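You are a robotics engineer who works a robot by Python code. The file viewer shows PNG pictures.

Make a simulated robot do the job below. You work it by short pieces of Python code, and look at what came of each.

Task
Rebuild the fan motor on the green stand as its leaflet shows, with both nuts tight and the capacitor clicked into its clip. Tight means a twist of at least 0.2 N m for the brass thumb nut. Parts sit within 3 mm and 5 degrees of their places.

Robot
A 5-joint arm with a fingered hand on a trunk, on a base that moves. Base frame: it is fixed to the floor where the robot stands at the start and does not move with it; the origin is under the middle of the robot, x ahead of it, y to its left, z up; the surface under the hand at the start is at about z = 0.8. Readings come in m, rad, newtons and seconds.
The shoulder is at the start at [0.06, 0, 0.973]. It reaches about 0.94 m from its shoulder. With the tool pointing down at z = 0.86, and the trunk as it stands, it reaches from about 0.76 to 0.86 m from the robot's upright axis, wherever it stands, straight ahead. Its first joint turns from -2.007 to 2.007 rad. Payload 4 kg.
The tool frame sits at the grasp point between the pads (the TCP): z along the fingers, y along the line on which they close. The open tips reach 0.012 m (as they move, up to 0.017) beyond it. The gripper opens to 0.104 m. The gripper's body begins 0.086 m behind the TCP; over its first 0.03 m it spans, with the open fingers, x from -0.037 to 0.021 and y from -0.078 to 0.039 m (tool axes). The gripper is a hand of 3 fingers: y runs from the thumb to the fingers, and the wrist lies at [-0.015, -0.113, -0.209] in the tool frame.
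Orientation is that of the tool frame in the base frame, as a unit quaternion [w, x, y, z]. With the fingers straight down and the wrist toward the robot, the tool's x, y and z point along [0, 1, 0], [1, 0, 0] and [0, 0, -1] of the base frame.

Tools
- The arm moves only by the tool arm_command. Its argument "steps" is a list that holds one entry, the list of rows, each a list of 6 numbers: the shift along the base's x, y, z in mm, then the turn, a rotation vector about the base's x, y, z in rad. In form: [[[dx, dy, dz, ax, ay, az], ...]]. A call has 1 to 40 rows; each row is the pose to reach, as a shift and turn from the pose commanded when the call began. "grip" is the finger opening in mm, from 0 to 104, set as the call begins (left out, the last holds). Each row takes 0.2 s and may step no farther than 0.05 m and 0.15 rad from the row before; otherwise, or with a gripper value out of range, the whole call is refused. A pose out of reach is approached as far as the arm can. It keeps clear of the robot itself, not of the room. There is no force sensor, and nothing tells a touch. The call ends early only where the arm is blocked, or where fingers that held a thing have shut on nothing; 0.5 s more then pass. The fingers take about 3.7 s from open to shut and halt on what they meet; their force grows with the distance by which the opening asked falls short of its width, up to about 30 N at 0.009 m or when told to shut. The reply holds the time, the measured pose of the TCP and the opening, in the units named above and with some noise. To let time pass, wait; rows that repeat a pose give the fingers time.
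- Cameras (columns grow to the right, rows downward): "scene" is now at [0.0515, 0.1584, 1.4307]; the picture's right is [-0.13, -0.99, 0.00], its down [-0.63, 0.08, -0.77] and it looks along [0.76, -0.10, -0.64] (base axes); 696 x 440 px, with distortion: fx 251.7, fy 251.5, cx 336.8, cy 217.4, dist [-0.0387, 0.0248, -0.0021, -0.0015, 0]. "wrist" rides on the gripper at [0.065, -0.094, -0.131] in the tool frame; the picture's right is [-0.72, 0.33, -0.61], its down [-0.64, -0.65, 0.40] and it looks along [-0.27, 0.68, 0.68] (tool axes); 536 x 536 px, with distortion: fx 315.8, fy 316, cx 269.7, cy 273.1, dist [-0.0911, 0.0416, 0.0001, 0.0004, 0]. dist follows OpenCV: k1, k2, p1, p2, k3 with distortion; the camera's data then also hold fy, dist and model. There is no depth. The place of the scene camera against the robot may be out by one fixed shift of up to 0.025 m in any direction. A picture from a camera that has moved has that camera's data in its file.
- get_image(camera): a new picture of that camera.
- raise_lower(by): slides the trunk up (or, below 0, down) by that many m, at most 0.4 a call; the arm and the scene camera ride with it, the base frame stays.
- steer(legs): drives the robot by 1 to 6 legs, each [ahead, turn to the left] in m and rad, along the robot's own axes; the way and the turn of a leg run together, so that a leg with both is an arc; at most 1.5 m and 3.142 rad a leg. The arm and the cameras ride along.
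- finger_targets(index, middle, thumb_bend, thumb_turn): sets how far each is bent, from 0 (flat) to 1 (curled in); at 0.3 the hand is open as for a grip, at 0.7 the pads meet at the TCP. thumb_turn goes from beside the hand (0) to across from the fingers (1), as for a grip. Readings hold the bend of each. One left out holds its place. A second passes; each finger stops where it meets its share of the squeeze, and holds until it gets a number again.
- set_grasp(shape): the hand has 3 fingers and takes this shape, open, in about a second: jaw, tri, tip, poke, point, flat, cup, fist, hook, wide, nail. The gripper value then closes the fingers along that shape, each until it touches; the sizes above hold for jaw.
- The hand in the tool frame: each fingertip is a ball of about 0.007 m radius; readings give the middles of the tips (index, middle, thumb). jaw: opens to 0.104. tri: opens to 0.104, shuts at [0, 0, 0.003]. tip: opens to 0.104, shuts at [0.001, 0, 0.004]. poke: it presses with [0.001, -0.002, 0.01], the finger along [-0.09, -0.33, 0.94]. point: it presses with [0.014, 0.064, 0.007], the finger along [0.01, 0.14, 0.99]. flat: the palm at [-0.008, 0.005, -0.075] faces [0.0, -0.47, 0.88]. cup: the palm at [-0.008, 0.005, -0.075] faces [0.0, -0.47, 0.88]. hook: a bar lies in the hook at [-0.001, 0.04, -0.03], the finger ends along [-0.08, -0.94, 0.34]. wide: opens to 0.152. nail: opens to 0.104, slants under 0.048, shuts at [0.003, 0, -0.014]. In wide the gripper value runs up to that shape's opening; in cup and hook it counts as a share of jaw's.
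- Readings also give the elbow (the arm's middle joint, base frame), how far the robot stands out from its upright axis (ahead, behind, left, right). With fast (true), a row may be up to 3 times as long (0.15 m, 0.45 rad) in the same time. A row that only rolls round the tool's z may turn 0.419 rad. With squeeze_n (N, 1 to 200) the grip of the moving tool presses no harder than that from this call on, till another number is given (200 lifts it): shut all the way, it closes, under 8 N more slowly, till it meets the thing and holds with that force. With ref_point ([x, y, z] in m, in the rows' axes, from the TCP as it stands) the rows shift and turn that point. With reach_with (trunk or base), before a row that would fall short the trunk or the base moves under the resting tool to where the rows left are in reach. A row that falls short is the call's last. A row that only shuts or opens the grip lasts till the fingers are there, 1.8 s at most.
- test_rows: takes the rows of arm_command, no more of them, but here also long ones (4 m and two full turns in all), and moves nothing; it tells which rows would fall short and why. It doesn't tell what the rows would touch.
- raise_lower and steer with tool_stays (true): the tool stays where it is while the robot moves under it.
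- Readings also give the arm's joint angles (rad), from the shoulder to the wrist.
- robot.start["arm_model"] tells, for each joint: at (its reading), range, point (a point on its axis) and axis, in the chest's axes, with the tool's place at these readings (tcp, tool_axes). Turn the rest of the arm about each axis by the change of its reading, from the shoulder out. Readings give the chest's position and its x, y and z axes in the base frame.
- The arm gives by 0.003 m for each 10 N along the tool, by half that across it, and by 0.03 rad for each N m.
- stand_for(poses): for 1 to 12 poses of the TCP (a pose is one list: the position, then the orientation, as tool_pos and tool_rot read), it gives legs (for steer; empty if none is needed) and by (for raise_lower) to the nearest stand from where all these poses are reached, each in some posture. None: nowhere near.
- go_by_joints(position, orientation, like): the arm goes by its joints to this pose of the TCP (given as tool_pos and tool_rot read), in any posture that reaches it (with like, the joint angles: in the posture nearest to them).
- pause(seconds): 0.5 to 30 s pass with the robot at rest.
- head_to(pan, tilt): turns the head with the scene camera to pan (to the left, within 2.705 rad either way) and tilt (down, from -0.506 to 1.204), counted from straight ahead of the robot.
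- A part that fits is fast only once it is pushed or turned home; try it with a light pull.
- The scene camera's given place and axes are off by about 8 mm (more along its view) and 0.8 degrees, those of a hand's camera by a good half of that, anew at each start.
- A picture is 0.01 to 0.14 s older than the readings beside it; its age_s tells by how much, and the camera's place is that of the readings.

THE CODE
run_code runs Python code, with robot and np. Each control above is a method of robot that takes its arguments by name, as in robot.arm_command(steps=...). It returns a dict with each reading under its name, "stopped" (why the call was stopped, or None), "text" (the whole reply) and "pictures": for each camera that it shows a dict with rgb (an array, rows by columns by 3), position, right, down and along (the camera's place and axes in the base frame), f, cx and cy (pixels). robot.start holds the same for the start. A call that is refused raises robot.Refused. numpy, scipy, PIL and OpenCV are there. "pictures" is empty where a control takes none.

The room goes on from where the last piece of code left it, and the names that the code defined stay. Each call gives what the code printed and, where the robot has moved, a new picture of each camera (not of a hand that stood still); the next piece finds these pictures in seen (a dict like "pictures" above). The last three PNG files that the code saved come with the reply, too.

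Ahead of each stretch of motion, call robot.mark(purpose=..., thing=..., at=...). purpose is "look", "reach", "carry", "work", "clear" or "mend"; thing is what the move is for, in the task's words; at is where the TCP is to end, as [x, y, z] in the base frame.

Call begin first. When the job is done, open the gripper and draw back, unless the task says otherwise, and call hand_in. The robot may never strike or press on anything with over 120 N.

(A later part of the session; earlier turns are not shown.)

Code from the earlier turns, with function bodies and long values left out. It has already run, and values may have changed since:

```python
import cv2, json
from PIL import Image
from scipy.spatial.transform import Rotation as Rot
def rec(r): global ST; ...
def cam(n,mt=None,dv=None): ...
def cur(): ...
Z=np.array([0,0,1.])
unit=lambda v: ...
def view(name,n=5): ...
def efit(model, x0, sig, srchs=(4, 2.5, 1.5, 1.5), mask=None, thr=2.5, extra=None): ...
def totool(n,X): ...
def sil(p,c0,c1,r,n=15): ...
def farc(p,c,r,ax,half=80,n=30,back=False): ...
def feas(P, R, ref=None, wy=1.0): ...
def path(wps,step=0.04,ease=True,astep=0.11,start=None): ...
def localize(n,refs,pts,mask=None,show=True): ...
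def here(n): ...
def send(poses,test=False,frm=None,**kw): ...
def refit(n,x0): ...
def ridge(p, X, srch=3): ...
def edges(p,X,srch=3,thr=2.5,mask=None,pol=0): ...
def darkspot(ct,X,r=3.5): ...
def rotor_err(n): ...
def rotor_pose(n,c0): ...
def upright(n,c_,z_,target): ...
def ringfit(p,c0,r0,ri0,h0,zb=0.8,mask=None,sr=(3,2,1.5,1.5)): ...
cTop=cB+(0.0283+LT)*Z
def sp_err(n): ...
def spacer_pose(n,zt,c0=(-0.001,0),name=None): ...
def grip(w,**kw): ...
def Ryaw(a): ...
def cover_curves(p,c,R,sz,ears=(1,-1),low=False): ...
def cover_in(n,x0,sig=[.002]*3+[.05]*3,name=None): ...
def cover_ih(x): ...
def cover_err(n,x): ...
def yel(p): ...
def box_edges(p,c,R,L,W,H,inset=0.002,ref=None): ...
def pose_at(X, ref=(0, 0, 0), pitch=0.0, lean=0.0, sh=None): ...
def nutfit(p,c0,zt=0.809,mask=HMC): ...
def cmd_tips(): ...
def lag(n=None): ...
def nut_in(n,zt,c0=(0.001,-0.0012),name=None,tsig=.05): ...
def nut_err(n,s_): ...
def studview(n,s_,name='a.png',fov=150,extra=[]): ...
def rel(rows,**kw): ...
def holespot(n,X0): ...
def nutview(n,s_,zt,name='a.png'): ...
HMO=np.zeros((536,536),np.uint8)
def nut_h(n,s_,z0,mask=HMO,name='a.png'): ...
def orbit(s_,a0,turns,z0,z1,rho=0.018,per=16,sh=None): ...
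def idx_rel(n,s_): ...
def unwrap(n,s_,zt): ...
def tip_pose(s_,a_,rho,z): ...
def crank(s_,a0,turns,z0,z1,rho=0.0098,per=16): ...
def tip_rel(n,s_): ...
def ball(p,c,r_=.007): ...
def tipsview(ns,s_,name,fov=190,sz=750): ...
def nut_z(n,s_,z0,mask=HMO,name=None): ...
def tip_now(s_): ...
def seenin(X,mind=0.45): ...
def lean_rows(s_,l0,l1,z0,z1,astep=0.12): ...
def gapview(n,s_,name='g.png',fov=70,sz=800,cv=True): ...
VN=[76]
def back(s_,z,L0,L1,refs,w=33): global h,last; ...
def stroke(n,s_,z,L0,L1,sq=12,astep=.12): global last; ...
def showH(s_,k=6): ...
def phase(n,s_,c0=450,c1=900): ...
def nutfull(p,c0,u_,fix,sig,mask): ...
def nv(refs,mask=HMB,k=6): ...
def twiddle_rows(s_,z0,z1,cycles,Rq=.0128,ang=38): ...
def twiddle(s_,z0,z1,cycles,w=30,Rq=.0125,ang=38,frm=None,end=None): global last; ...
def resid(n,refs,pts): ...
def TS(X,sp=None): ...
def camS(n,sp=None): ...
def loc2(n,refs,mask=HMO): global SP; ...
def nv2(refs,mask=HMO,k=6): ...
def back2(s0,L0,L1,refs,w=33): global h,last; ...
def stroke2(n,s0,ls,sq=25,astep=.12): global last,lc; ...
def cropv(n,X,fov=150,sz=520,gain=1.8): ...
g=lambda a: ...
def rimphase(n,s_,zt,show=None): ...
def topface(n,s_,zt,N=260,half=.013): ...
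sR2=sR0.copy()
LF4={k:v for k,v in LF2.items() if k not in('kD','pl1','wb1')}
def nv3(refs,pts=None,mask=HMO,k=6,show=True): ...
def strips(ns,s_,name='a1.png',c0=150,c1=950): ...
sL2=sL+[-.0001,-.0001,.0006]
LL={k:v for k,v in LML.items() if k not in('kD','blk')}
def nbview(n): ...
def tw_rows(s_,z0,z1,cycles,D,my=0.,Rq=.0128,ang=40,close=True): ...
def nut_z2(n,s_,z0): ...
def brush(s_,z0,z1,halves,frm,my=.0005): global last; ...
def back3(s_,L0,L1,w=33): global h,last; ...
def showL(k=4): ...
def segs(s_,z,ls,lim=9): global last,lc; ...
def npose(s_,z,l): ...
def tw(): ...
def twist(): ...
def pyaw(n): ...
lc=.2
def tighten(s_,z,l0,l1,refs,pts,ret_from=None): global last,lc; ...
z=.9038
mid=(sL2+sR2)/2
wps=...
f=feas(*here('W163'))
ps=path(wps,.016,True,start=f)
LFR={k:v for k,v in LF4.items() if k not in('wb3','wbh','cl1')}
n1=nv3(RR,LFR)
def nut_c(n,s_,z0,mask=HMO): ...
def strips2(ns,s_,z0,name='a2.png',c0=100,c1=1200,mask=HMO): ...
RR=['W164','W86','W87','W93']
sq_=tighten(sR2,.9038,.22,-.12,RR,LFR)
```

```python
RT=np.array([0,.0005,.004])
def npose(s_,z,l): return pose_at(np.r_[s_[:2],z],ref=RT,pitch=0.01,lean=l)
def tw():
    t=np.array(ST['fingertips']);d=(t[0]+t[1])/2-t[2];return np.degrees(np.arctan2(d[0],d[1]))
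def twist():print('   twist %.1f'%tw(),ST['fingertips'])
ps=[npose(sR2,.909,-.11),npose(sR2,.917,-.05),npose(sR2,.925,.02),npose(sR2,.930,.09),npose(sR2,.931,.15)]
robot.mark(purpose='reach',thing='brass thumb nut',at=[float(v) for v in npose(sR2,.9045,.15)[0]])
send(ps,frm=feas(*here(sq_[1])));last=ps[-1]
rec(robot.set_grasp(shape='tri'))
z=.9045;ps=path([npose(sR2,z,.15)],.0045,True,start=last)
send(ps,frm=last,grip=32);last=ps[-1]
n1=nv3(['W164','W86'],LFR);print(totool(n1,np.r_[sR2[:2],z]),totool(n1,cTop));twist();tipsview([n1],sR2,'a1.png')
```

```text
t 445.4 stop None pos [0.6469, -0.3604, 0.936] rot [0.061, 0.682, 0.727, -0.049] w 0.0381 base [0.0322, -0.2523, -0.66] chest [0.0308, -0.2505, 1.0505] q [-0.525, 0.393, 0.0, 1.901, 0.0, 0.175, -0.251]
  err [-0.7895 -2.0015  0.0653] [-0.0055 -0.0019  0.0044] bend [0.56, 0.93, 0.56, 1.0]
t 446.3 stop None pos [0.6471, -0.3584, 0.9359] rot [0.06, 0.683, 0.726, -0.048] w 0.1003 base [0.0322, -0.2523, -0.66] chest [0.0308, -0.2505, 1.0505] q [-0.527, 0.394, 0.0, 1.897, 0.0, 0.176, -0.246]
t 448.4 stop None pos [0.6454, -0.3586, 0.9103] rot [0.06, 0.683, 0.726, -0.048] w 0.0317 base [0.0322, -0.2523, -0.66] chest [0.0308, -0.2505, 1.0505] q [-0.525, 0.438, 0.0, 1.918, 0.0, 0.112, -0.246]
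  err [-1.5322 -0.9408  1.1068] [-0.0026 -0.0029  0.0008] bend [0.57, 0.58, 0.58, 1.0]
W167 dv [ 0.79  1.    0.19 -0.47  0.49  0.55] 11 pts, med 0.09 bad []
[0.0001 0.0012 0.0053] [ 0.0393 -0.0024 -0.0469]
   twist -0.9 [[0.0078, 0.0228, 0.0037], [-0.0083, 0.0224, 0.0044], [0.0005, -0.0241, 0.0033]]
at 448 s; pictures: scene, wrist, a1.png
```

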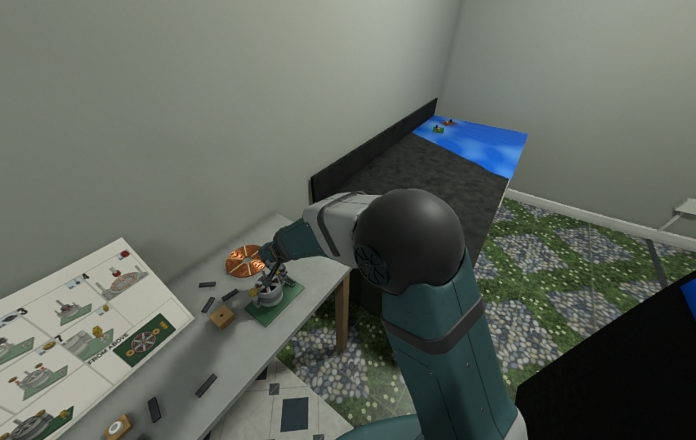

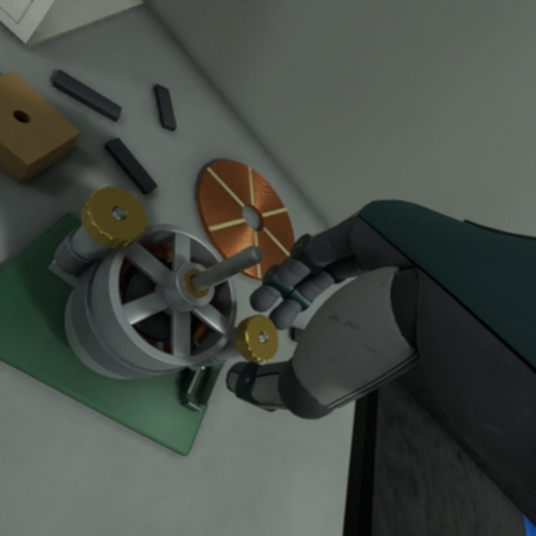

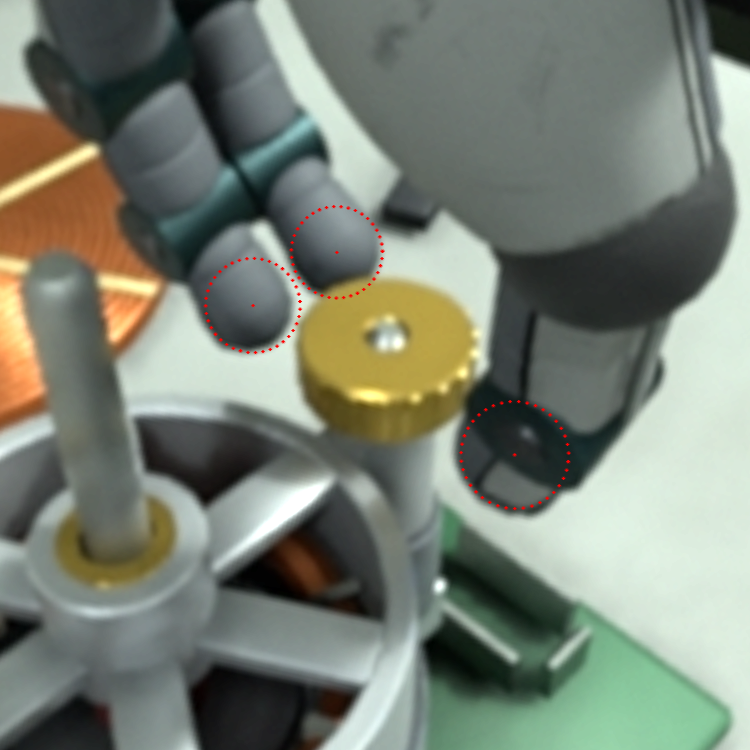

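```python
def tighten3(na,s_,z,l0,l1,refs,pts):
    global last,lc
    ps=[npose(s_,z,l0)]*8+lean_rows(s_,l0,l1,z-.0003,z-.001,.14)
    robot.mark(purpose='work',thing='brass thumb nut',at=[float(v) for v in ps[-1][0]])
    r=send(ps,frm=feas(*here(na)),grip=0,squeeze_n=200);last=ps[-1];lc=l1;twist()
    VN[0]+=1;nm=f'W{VN[0]}';view(nm,1)
    grip(36);localize(nm,refs,pts,mask=HMO);nb_=nv3(refs,pts)
    for n in(nm,nb_):
        P,R=here(n);print(n,((P-last[0])*1000).round(1),(Rot.from_matrix(R@last[1].T).as_rotvec()*1000).round(1))
    return [na,nm,nb_]
sq_=tighten3(n1,sR2,z,.15,-.27,['W166','W93','W99'],LFR)
strips(sq_,sR2,'a2.png',0,1000);tipsview(sq_[1:],sR2,'a1.png',fov=150)
```

```text
t 451.9 stop None pos [0.6451, -0.3625, 0.9078] rot [-0.064, 0.855, 0.501, 0.115] w 0.0118 base [0.0323, -0.2523, -0.66] chest [0.0306, -0.2514, 1.0508] q [-0.483, 0.429, 0.0, 1.979, 0.0, 0.037, 0.421]
  err [-1.547  -3.2268  0.0935] [-0.0022  0.0054 -0.0002] bend [0.64, 0.69, 0.63, 1.0]
   twist 11.9 [[0.0129, 0.013, 0.0038], [-0.0094, 0.0103, 0.0019], [-0.0039, -0.0152, 0.002]]
t 453.4 stop None pos [0.6459, -0.3598, 0.9082] rot [-0.065, 0.854, 0.503, 0.115] w 0.0378 base [0.0322, -0.2523, -0.658] chest [0.0313, -0.2519, 1.051] q [-0.485, 0.431, 0.0, 1.977, 0.0, 0.037, 0.421]
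   [[0.0086, 0.0256, 0.004], [-0.0085, 0.0248, 0.004], [0.0004, -0.0257, 0.0034]] [0.56, 0.57, 0.56, 1.0]
W168 dv [-0.03  1.06 -0.9  -0.02  0.89  0.25] 5 pts, med 0.04 bad []
W169 dv [ 0.2   1.26 -0.83 -0.09  0.28  0.73] 6 pts, med 0.06 bad []
W168 [-1.6 -2.2 -0.8] [-2.2  6.3  0. ]
W169 [-0.3 -0.1 -0.7] [-2.4  6.1  3.9]
at 453 s; pictures: scene, wrist, a2.png, a1.png
```

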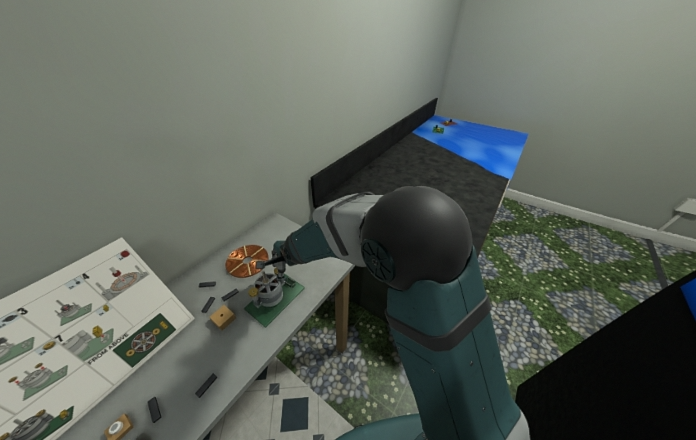

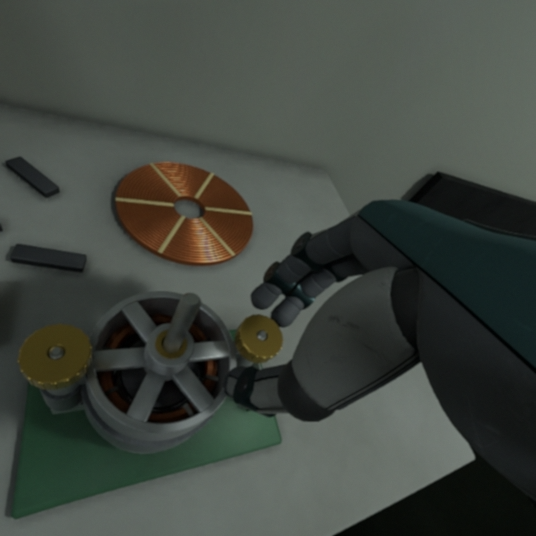

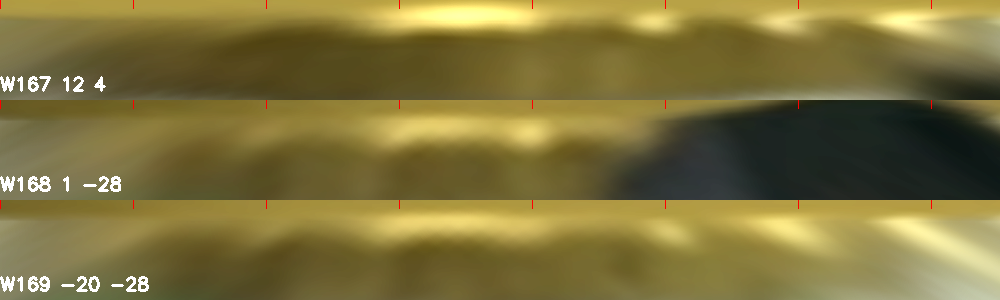

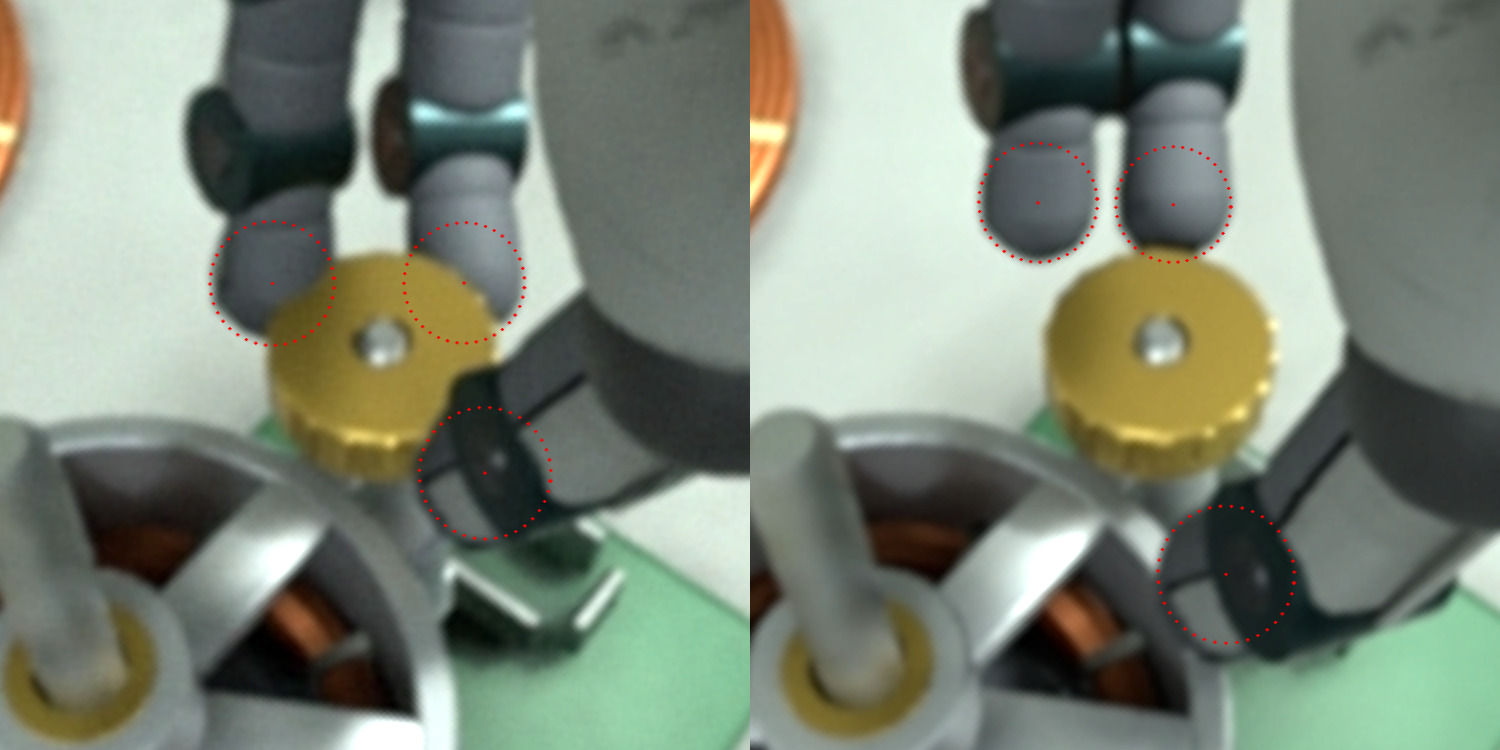

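```python
robot.mark(purpose='reach',thing='brass thumb nut',at=[float(v) for v in npose(sR2,.9045,.1)[0]])
r=rec(robot.finger_targets(index=0.4,thumb_turn=0.95));print(ST['fingertips'],ST['bend'],ST['shape'])
n1=nv3(['W169'],LFR);tipsview([n1],sR2,'a1.png')
```

```text
t 454.3 stop None pos [0.6459, -0.3602, 0.9079] rot [-0.065, 0.854, 0.503, 0.116] w 0.0562 base [0.0322, -0.2523, -0.66] chest [0.0313, -0.2519, 1.0511] q [-0.485, 0.431, 0.0, 1.979, 0.0, 0.035, 0.421]
[[0.0059, 0.0451, 0.0041], [-0.0085, 0.0248, 0.004], [0.0094, -0.0258, 0.0027]] [0.4, 0.57, 0.54, 0.96] fingers
W170 dv [ 0.41  1.06 -0.79 -0.32  0.18  0.53] 6 pts, med 0.08 bad []
at 454 s; pictures: scene, wrist, a1.png
```

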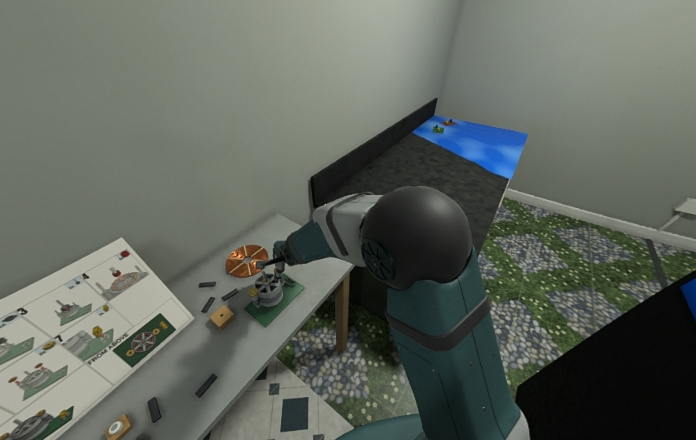

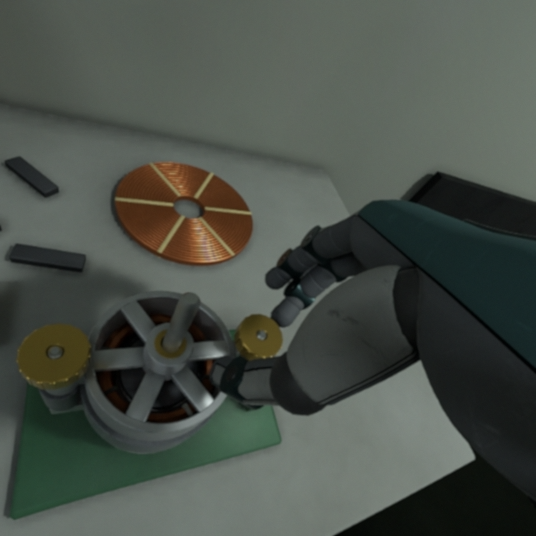

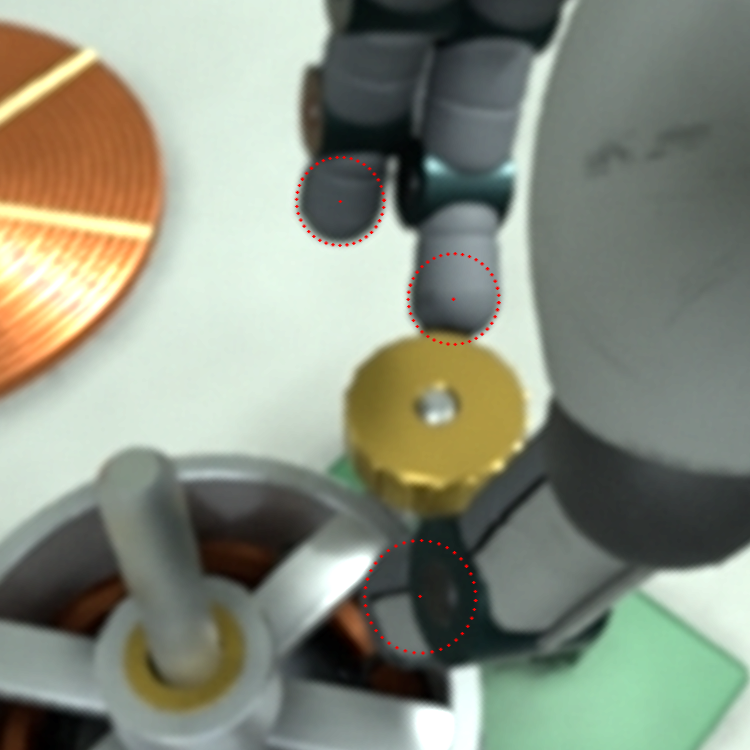

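```python
RT=np.array([-.0055,0.,.004]);z=.9042
f=feas(*here(n1));ps=path([npose(sR2,z,.08)],.02,True,astep=.13,start=f)
send(ps,frm=f);last=ps[-1];lc=.08
n1=nv3(['W167','W164','W87'],LFR);print(totool(n1,np.r_[sR2[:2],z]))
robot.mark(purpose='work',thing='brass thumb nut',at=[float(v) for v in last[0]])
r=rec(robot.finger_targets(middle=0.72,thumb_bend=0.72,thumb_turn=1.0));print(ST['fingertips'],ST['bend'])
n2=nv3([n1],LFR);print(totool(n2,np.r_[sR2[:2],z]));seq=['W167',n1,n2]
strips(seq,sR2,'a2.png',0,1000);tipsview([n1,n2],sR2,'a1.png',fov=170)
```

```text
t 456.1 stop None pos [0.6486, -0.3535, 0.9081] rot [0.034, 0.716, 0.697, -0.024] w 0.056 base [0.0322, -0.2523, -0.66] chest [0.0311, -0.252, 1.0511] q [-0.529, 0.445, 0.0, 1.909, 0.0, 0.124, -0.133]
  err [ 0.5713 -1.2106  0.3473] [-0.0018 -0.0041 -0.0008] bend [0.4, 0.57, 0.56, 0.96]
W171 dv [ 0.07  1.71  0.25 -0.06  1.33 -0.32] 11 pts, med 0.1 bad []
[-0.006  -0.0006  0.0046]
t 457.2 stop None pos [0.6491, -0.3534, 0.9076] rot [0.033, 0.716, 0.697, -0.024] w 0.0494 base [0.0323, -0.2523, -0.66] chest [0.0313, -0.2519, 1.0511] q [-0.531, 0.447, 0.0, 1.909, 0.0, 0.122, -0.129]
[[0.0059, 0.0451, 0.0041], [-0.014, 0.0138, 0.0053], [-0.0006, -0.0192, 0.0051]] [0.4, 0.64, 0.66, 1.0]
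W172 dv [ 0.23  1.28  0.32  0.51 -0.13 -0.01] 11 pts, med 0.08 bad []
[-0.0063 -0.0013  0.0039]
at 457 s; pictures: scene, wrist, a2.png, a1.png
```

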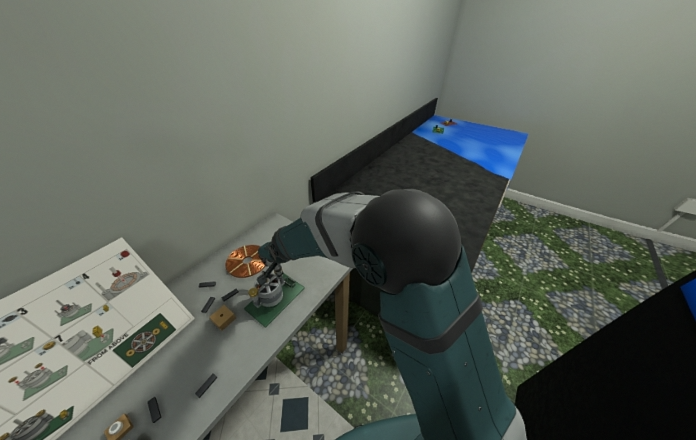

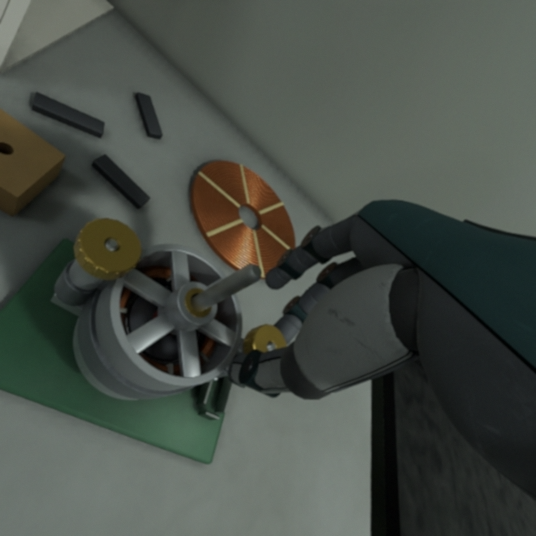

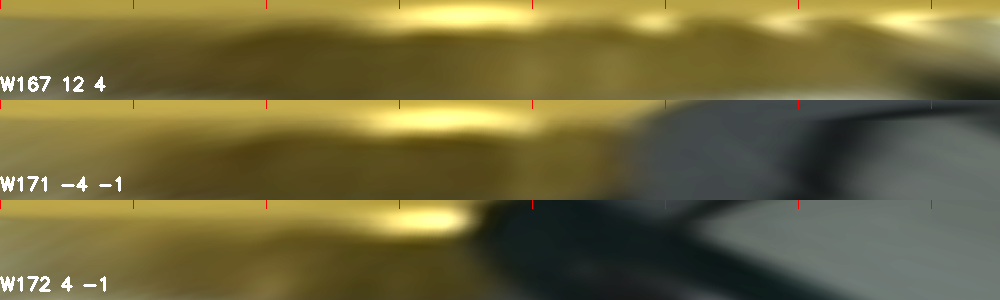

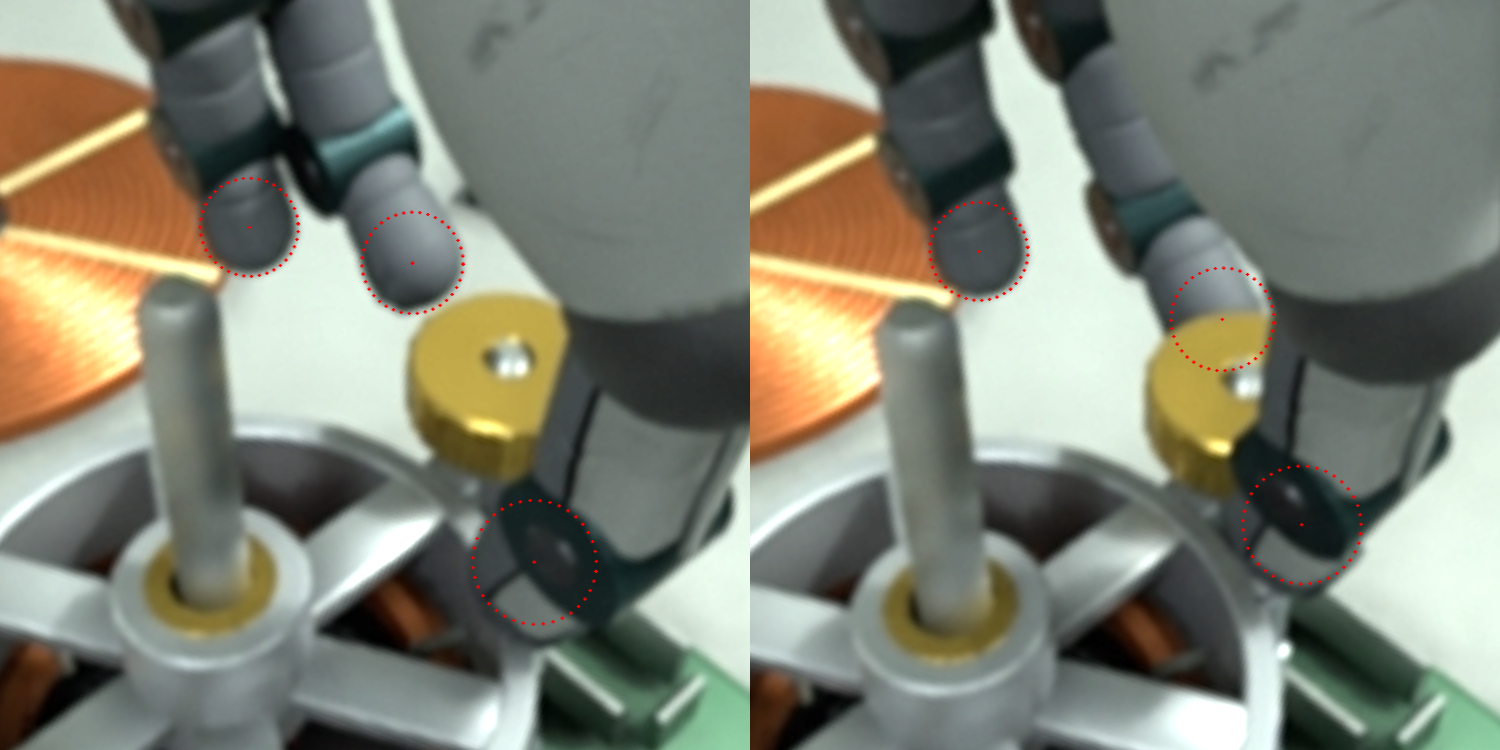

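```python
def mt():
    t=np.array(ST['fingertips']);d=t[1]-t[2];print('   offset %.1f gap %.1f'%(-d[0]*1000,np.linalg.norm(d)*1000),ST['fingertips'][1:],ST['bend'])
r=rec(robot.finger_targets(middle=0.74,thumb_bend=0.74));mt()
n2=nv3([n1],LFR,k=2);print(totool(n2,np.r_[sR2[:2],z]));seq.append(n2)
t=np.array(ST['fingertips'])
if t[2][0]-t[1][0]<.022 and np.linalg.norm(t[1]-t[2])>.028:
    ps=lean_rows(sR2,.08,-.28,z,z-.0005,.125);send(ps,frm=last);last=ps[-1];lc=-.28;mt()
    n3=nv3(['W169'],LFR,k=3);seq.append(n3);print(totool(n3,np.r_[sR2[:2],z]))
    P,R=here(n3);print(((P-last[0])*1000).round(1),(Rot.from_matrix(R@last[1].T).as_rotvec()*1000).round(1))
strips(seq+['W169'],sR2,'a2.png',0,1000);tipsview(seq[-2:],sR2,'a1.png',fov=170)
```

```text
t 458.1 stop None pos [0.6481, -0.3537, 0.908] rot [0.033, 0.718, 0.695, -0.025] w 0.0456 base [0.0323, -0.2523, -0.66] chest [0.0311, -0.2522, 1.0511] q [-0.527, 0.445, 0.0, 1.911, 0.0, 0.122, -0.129]
   offset 14.1 gap 32.5 [[-0.0105, 0.0148, 0.0053], [0.0036, -0.0145, 0.0052]] [0.4, 0.64, 0.68, 1.0]
W173 dv [ 0.01  0.74 -0.22  0.79  0.17  1.86] 11 pts, med 0.05 bad []
[-0.0043 -0.0001  0.0037]
t 459.8 stop None pos [0.6481, -0.3558, 0.9103] rot [-0.063, 0.853, 0.503, 0.123] w 0.0498 base [0.0323, -0.2523, -0.66] chest [0.0305, -0.2512, 1.051] q [-0.494, 0.429, 0.0, 1.979, 0.0, 0.023, 0.433]
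  err [-1.2211 -0.9573  0.7299] [-0.0055 -0.0049  0.0031] bend [0.4, 0.64, 0.67, 1.0]
   offset 4.8 gap 34.4 [[-0.0114, 0.0153, 0.0055], [-0.0066, -0.0187, 0.0036]] [0.4, 0.64, 0.67, 1.0]
W174 dv [ 0.74  0.49 -0.87 -0.    0.69 -0.95] 6 pts, med 0.04 bad []
[-0.0047  0.0002  0.0036]
[-0.5 -0.5 -0.1] [-5.5 -4.2  2.2]
at 460 s; pictures: scene, wrist, a2.png, a1.png
```

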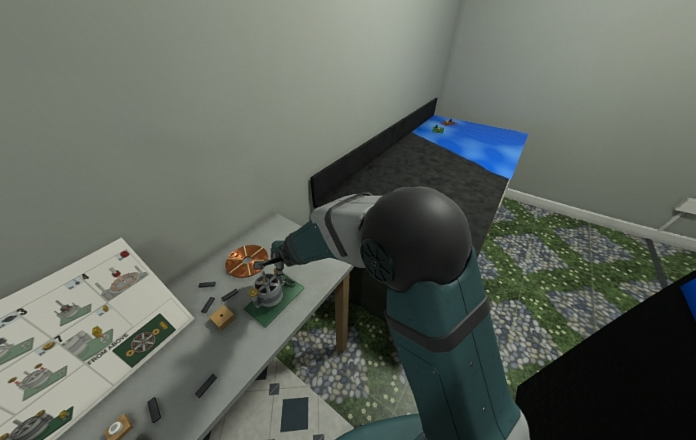

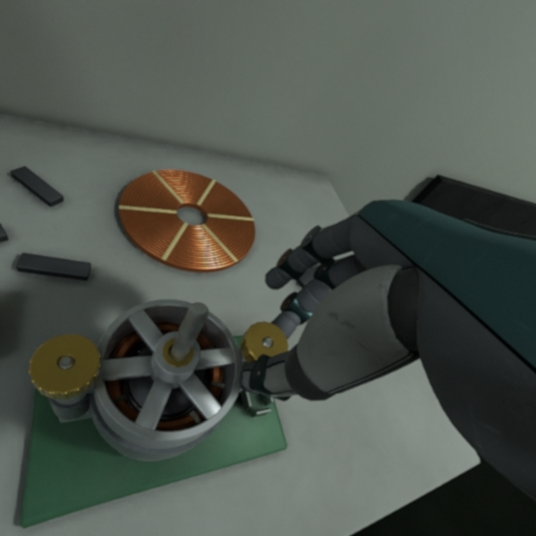

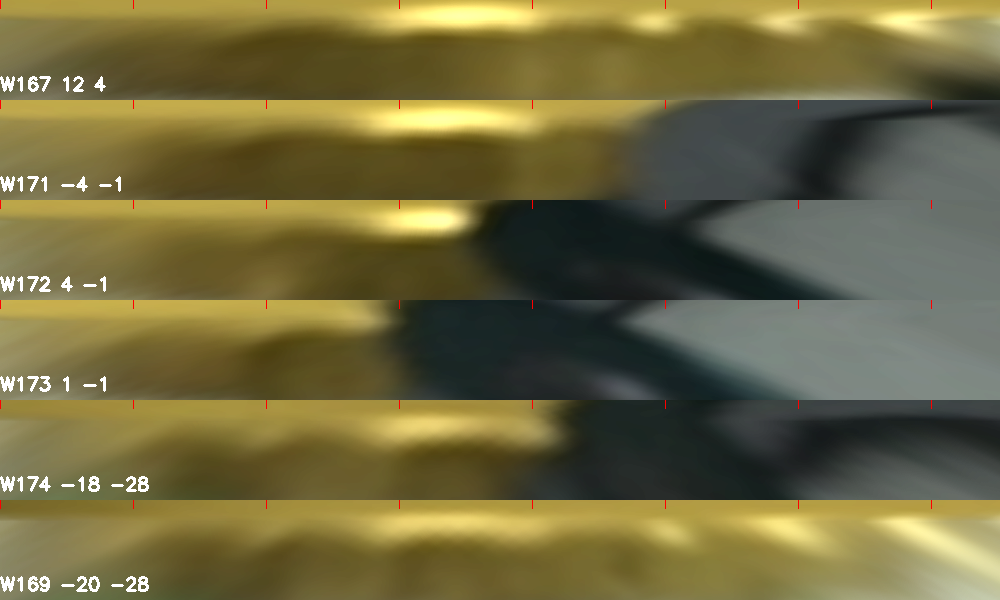

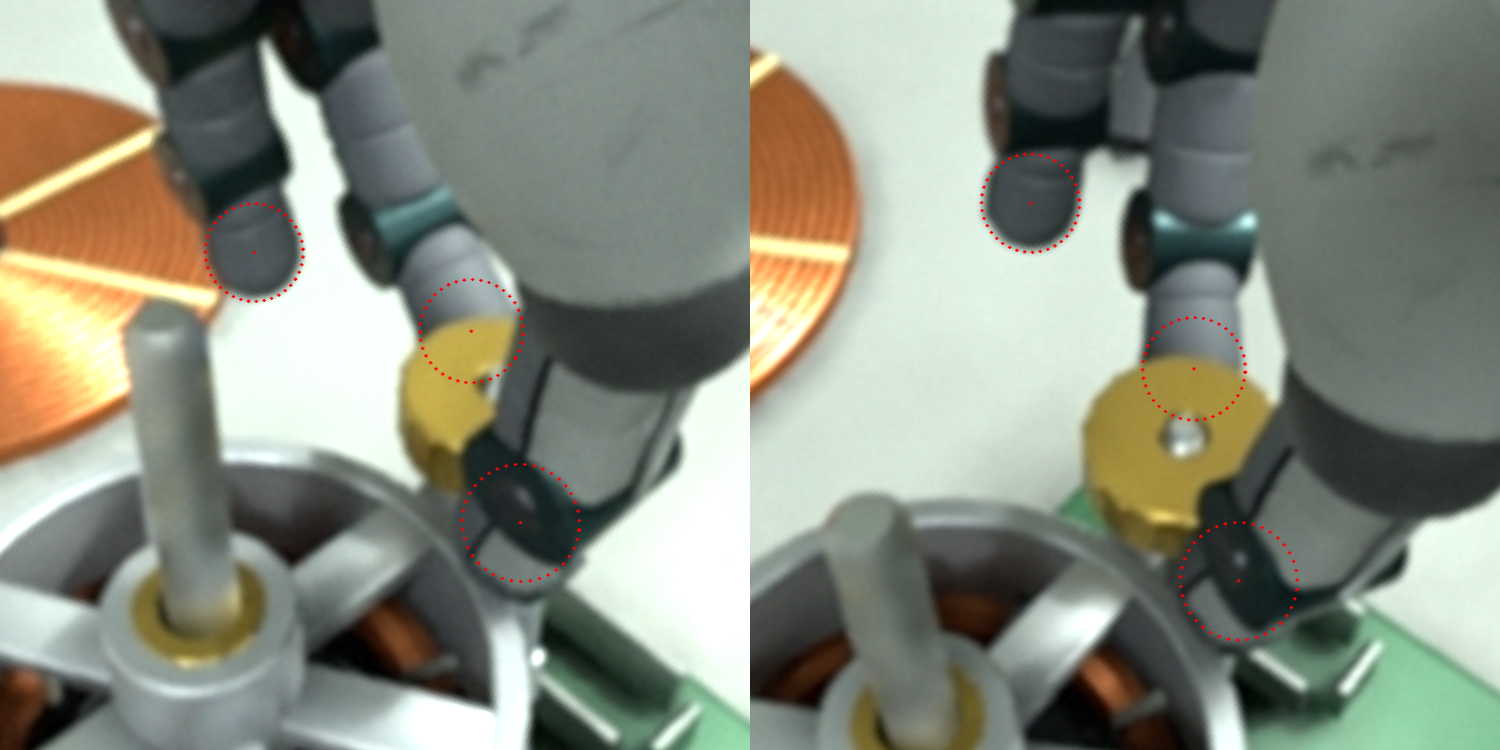

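```python
seq=['W169','W174']
for tt in (.96,.93):
    r=rec(robot.finger_targets(thumb_turn=tt,thumb_bend=0.72));mt()
    n3=nv3(['W169'],LFR,k=3);seq.append(n3);c=totool(n3,np.r_[sR2[:2],z]);t=np.array(ST['fingertips'])
    lead=np.degrees(np.arctan2(t[2][0]-c[0],c[1]-t[2][1]));print(c,'thumb lead %.0f, middle lead %.0f'%(lead,np.degrees(np.arctan2(c[0]-t[1][0],t[1][1]-c[1]))))
    P,R=here(n3);print(((P-last[0])*1000).round(1),(Rot.from_matrix(R@last[1].T).as_rotvec()*1000).round(1))
    if lead>8:break
strips(seq,sR2,'a2.png',0,1000);tipsview(seq[-2:],sR2,'a1.png',fov=170)
```

```text
t 460.9 stop None pos [0.6456, -0.3593, 0.9085] rot [-0.064, 0.853, 0.504, 0.12] w 0.0485 base [0.0322, -0.2523, -0.66] chest [0.0298, -0.2535, 1.05] q [-0.49, 0.429, 0.0, 1.981, 0.0, 0.028, 0.428]
   offset 6.7 gap 31.3 [[-0.0097, 0.0129, 0.0043], [-0.003, -0.0177, 0.0045]] [0.4, 0.66, 0.67, 1.0]
W175 dv [0.97 1.03 0.25 0.01 0.56 0.03] 6 pts, med 0.09 bad []
[-0.0004  0.0007  0.0039] thumb lead -8, middle lead 37
[-2.9 -3.9 -1. ] [-6.4  2.3  3.4]
t 461.8 stop None pos [0.6451, -0.3594, 0.9086] rot [-0.064, 0.853, 0.504, 0.119] w 0.048 base [0.0322, -0.2523, -0.66] chest [0.0297, -0.2535, 1.05] q [-0.489, 0.429, 0.0, 1.981, 0.0, 0.028, 0.426]
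   offset 6.7 gap 30.9 [[-0.0097, 0.0129, 0.0043], [-0.003, -0.0173, 0.0052]] [0.4, 0.66, 0.68, 1.0]
W176 dv [ 0.82  1.18  0.25  0.19  0.21 -0.03] 6 pts, med 0.05 bad []
[-0.0002  0.0011  0.004 ] thumb lead -9, middle lead 39
[-3.4 -3.9 -1. ] [-7.5  2.5  4.2]
at 462 s; pictures: scene, wrist, a2.png, a1.png
```

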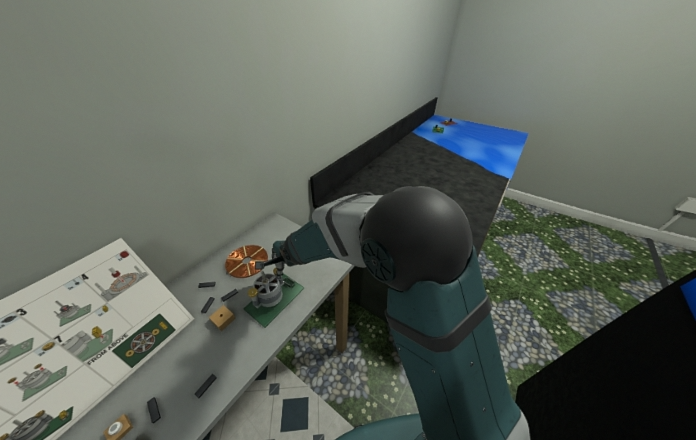

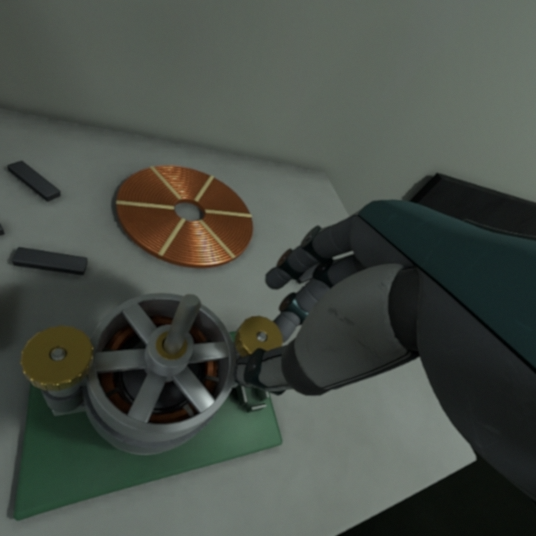

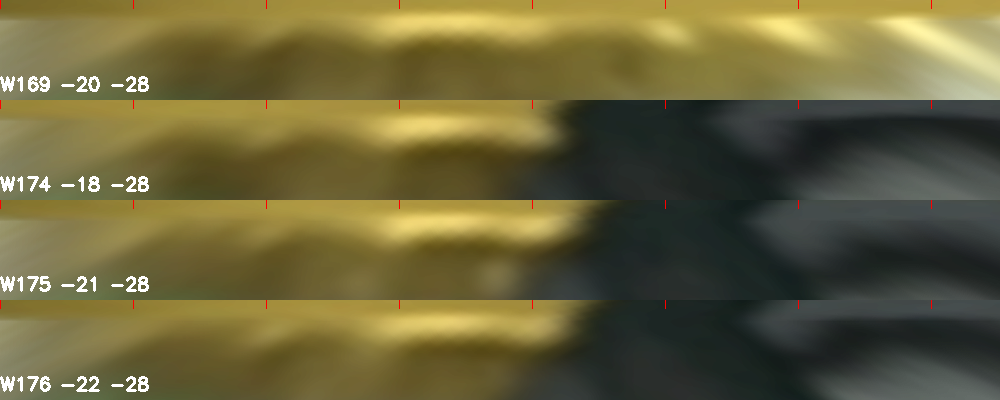

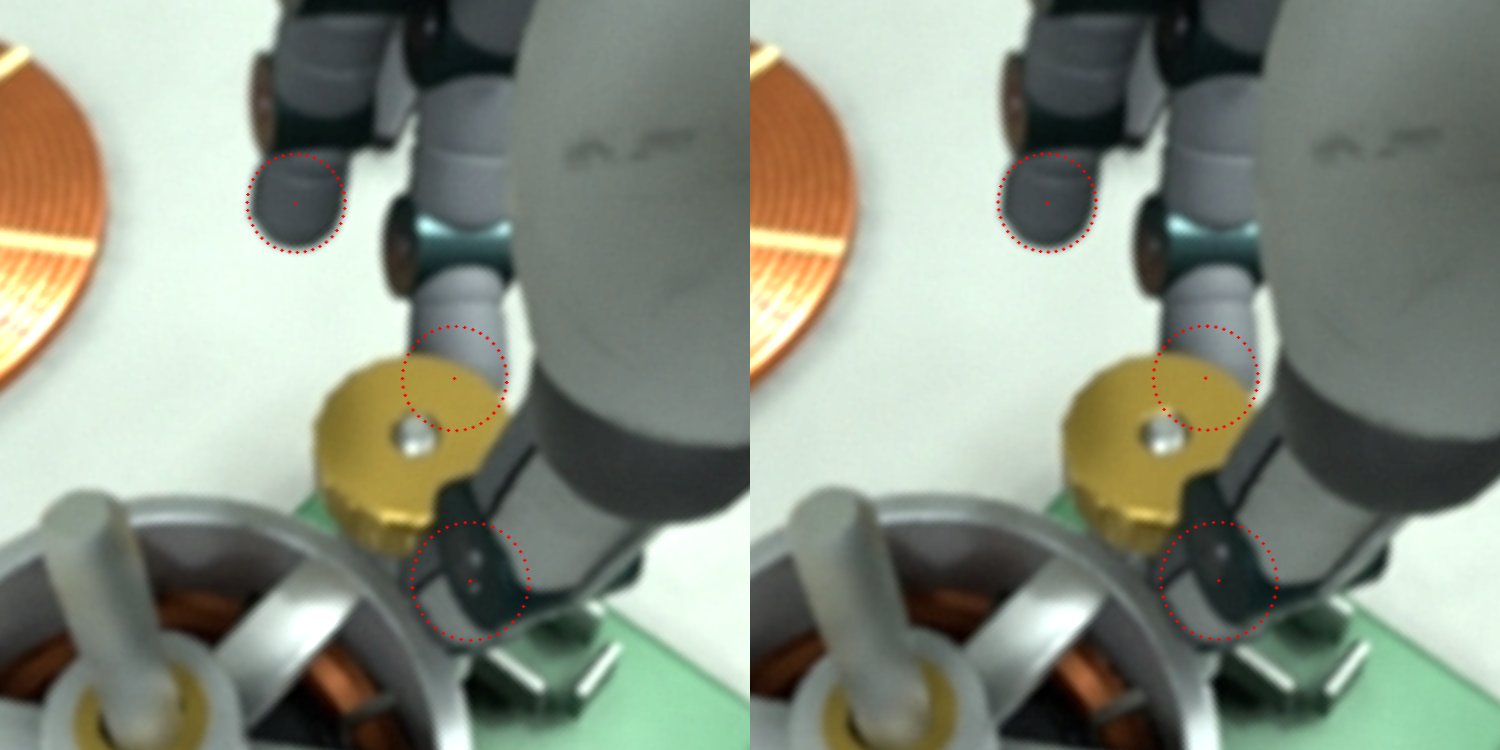

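```python
robot.mark(purpose='clear',thing='brass thumb nut',at=[float(v) for v in last[0]])
r=rec(robot.finger_targets(middle=0.555,thumb_bend=0.555,thumb_turn=1.0));mt()
n1=nv3(['W169'],LFR);strips(['W169','W176',n1],sR2,'a2.png',0,1000)
P,R=here(n1);print(((P-last[0])*1000).round(1),(Rot.from_matrix(R@last[1].T).as_rotvec()*1000).round(1))
z=.9050
wps=[npose(sR2,.936,-.17),npose(sR2*.8+sL2*.2,.961,-.07),npose(mid,.966,.02),npose(sR2*.2+sL2*.8,.961,.1),npose(sL2,.935,.2),npose(sL2,.918,.25),npose(sL2,z,.25)]
robot.mark(purpose='reach',thing='brass thumb nut',at=[float(v) for v in wps[-1][0]])
f=feas(*here(n1));ps=path(wps,.016,True,start=f);send(ps,frm=f);last=ps[-1];lc=.25
RL=['W138','W151','W161','W163'];n1=nv3(RL,LL);print(totool(n1,np.r_[sL2[:2],z]));mt()
```

```text
t 463.1 stop None pos [0.6497, -0.3564, 0.9101] rot [-0.065, 0.855, 0.499, 0.125] w 0.0593 base [0.0322, -0.2523, -0.658] chest [0.0309, -0.2524, 1.0506] q [-0.492, 0.431, 0.0, 1.979, 0.0, 0.021, 0.442]
   offset 10.3 gap 55.3 [[-0.0112, 0.0271, 0.0039], [-0.0009, -0.0272, 0.0034]] [0.4, 0.55, 0.51, 1.0]
W177 dv [ 0.36  1.59 -0.29 -0.3   0.5   0.38] 6 pts, med 0.12 bad []
[ 0.3 -0.6 -0.2] [-0.4 -4.9 -4.9]
t 466.3 stop None pos [0.6309, -0.2596, 0.9085] rot [0.105, 0.564, 0.816, -0.067] w 0.0588 base [0.0322, -0.2523, -0.66] chest [0.0309, -0.2524, 1.0506] q [-0.71, 0.396, 0.0, 2.002, 0.0, 0.049, -0.396]
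  err [-0.4722 -0.8655  0.1523] [ 0.0002  0.0007 -0.0044] bend [0.4, 0.55, 0.52, 1.0]
W178 dv [ 1.53  0.4  -0.59  0.77  2.11  1.34] 14 pts, med 0.16 bad ['e1']
[-0.0048 -0.0008  0.0034]
   offset 10.3 gap 55.3 [[-0.0112, 0.0271, 0.0039], [-0.0009, -0.0272, 0.0034]] [0.4, 0.55, 0.52, 1.0]
at 466 s; pictures: scene, wrist, a2.png
```

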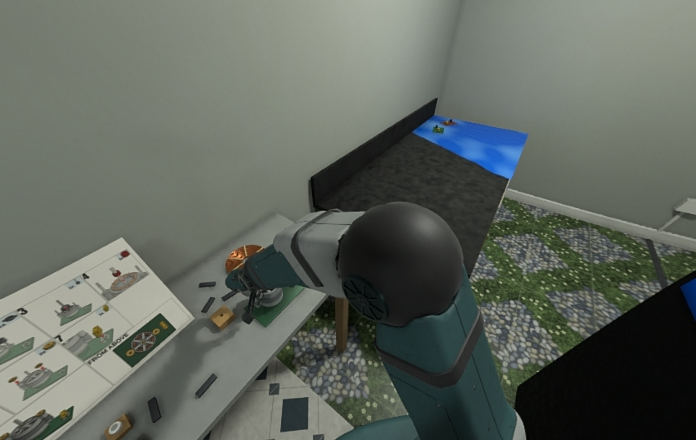

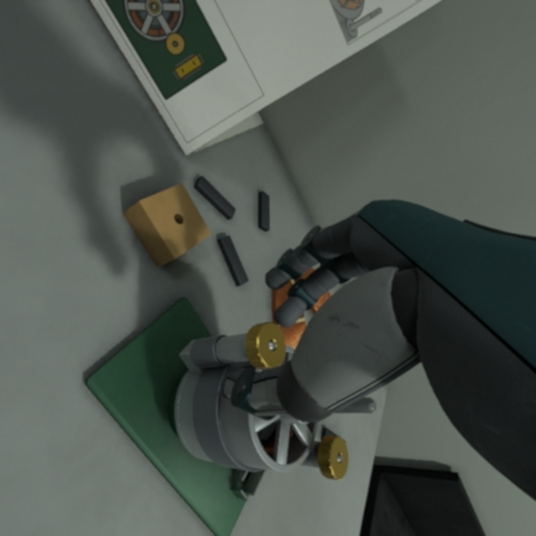

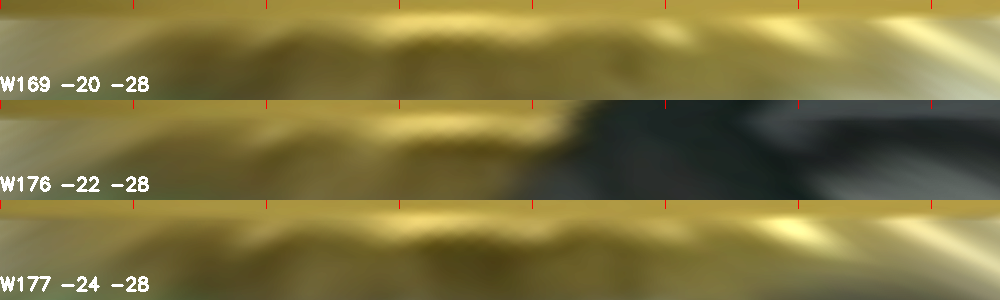

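```python
import inspect
print(cur(), z, lc, last)
```

```text
(array([ 0.6312, -0.2603,  0.9077]), array([[-0.3414,  0.935 ,  0.0958],
       [ 0.9069,  0.3545, -0.2278],
       [-0.2469,  0.0091, -0.969 ]])) 0.905 0.25 (array([ 0.6317, -0.2595,  0.9075]), array([[-0.3452,  0.9335,  0.0975],
       [ 0.9053,  0.3586, -0.2276],
       [-0.2474,  0.0097, -0.9689]]))
at 466 s; pictures: none, as the robot has not moved
```

```python
robot.mark(purpose='work',thing='brass thumb nut',at=[float(v) for v in npose(sL2,z,-.1)[0]])
rec(robot.finger_targets(middle=0.72,thumb_bend=0.72));mt()
rec(robot.finger_targets(middle=0.74,thumb_bend=0.74));mt()
n2=nv3(RL,LL)
ps=lean_rows(sL2,.25,-.1,z,z-.0005,.125);send(ps,frm=last);last=ps[-1];mt()
n3=nv3(RL,LL)
h=.9102;strips(['W163',n1,n2,n3],sL2,'a2.png',100,1100)
tipsview([n1,n2,n3],sL2,'a1.png')
```

```text
t 467.6 stop None pos [0.6271, -0.2612, 0.9088] rot [0.104, 0.563, 0.817, -0.068] w 0.0435 base [0.0322, -0.2523, -0.66] chest [0.0293, -0.2501, 1.0506] q [-0.71, 0.391, 0.0, 2.007, 0.0, 0.052, -0.396]
   offset 11.1 gap 34.2 [[-0.0125, 0.0181, 0.0062], [-0.0014, -0.0142, 0.0043]] [0.4, 0.6, 0.73, 1.0]
t 468.4 stop None pos [0.6301, -0.2619, 0.9082] rot [0.104, 0.564, 0.817, -0.068] w 0.0447 base [0.0323, -0.2523, -0.66] chest [0.0308, -0.2505, 1.0506] q [-0.709, 0.393, 0.0, 2.005, 0.0, 0.052, -0.398]
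   offset 11.1 gap 33.2 [[-0.0104, 0.0172, 0.0059], [0.0007, -0.014, 0.0041]] [0.4, 0.61, 0.68, 1.0]
W179 dv [ 0.75 -0.04 -0.04  0.43  1.18  0.1 ] 14 pts, med 0.14 bad ['e1']
t 470.1 stop None pos [0.6325, -0.2597, 0.91] rot [-0.031, 0.747, 0.663, 0.041] w 0.0461 base [0.0322, -0.2523, -0.658] chest [0.0301, -0.2506, 1.0506] q [-0.674, 0.4, 0.0, 1.99, 0.0, 0.093, 0.166]
  err [-2.3915  0.9815  0.1509] [ 0.0019  0.0025 -0.0005] bend [0.4, 0.6, 0.68, 1.0]
   offset 7.2 gap 34.9 [[-0.0103, 0.0179, 0.0063], [-0.0031, -0.0162, 0.0044]] [0.4, 0.6, 0.68, 1.0]
W180 dv [ 0.99 -0.47 -0.07 -0.13 -1.1   1.  ] 16 pts, med 0.09 bad []
at 470 s; pictures: scene, wrist, a2.png
```

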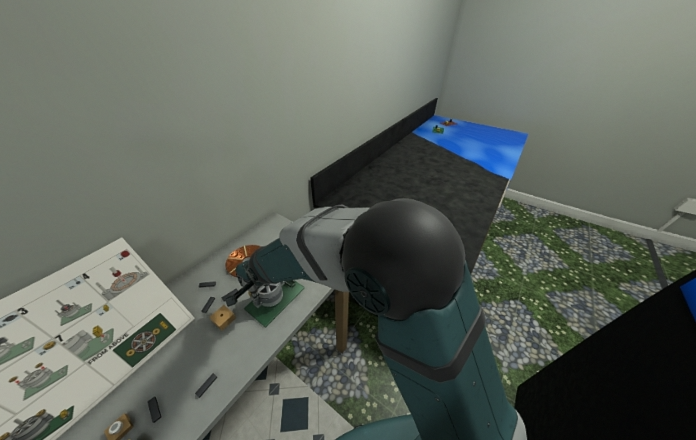

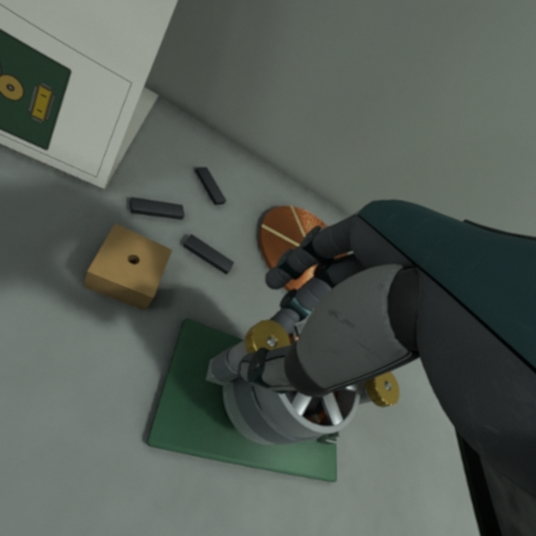

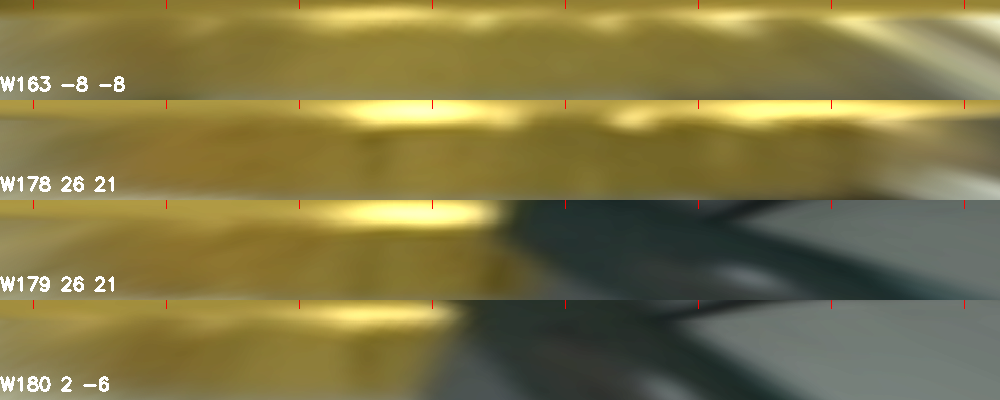

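```python
tipsview([n1,n2,n3],sL2,'b1.png')
```

```text
at 470 s; pictures: none, as the robot has not moved
```

```python
tipsview([n2,n3],sL2,'b2.png',sz=600)
```

```text
at 470 s; pictures: b2.png
```

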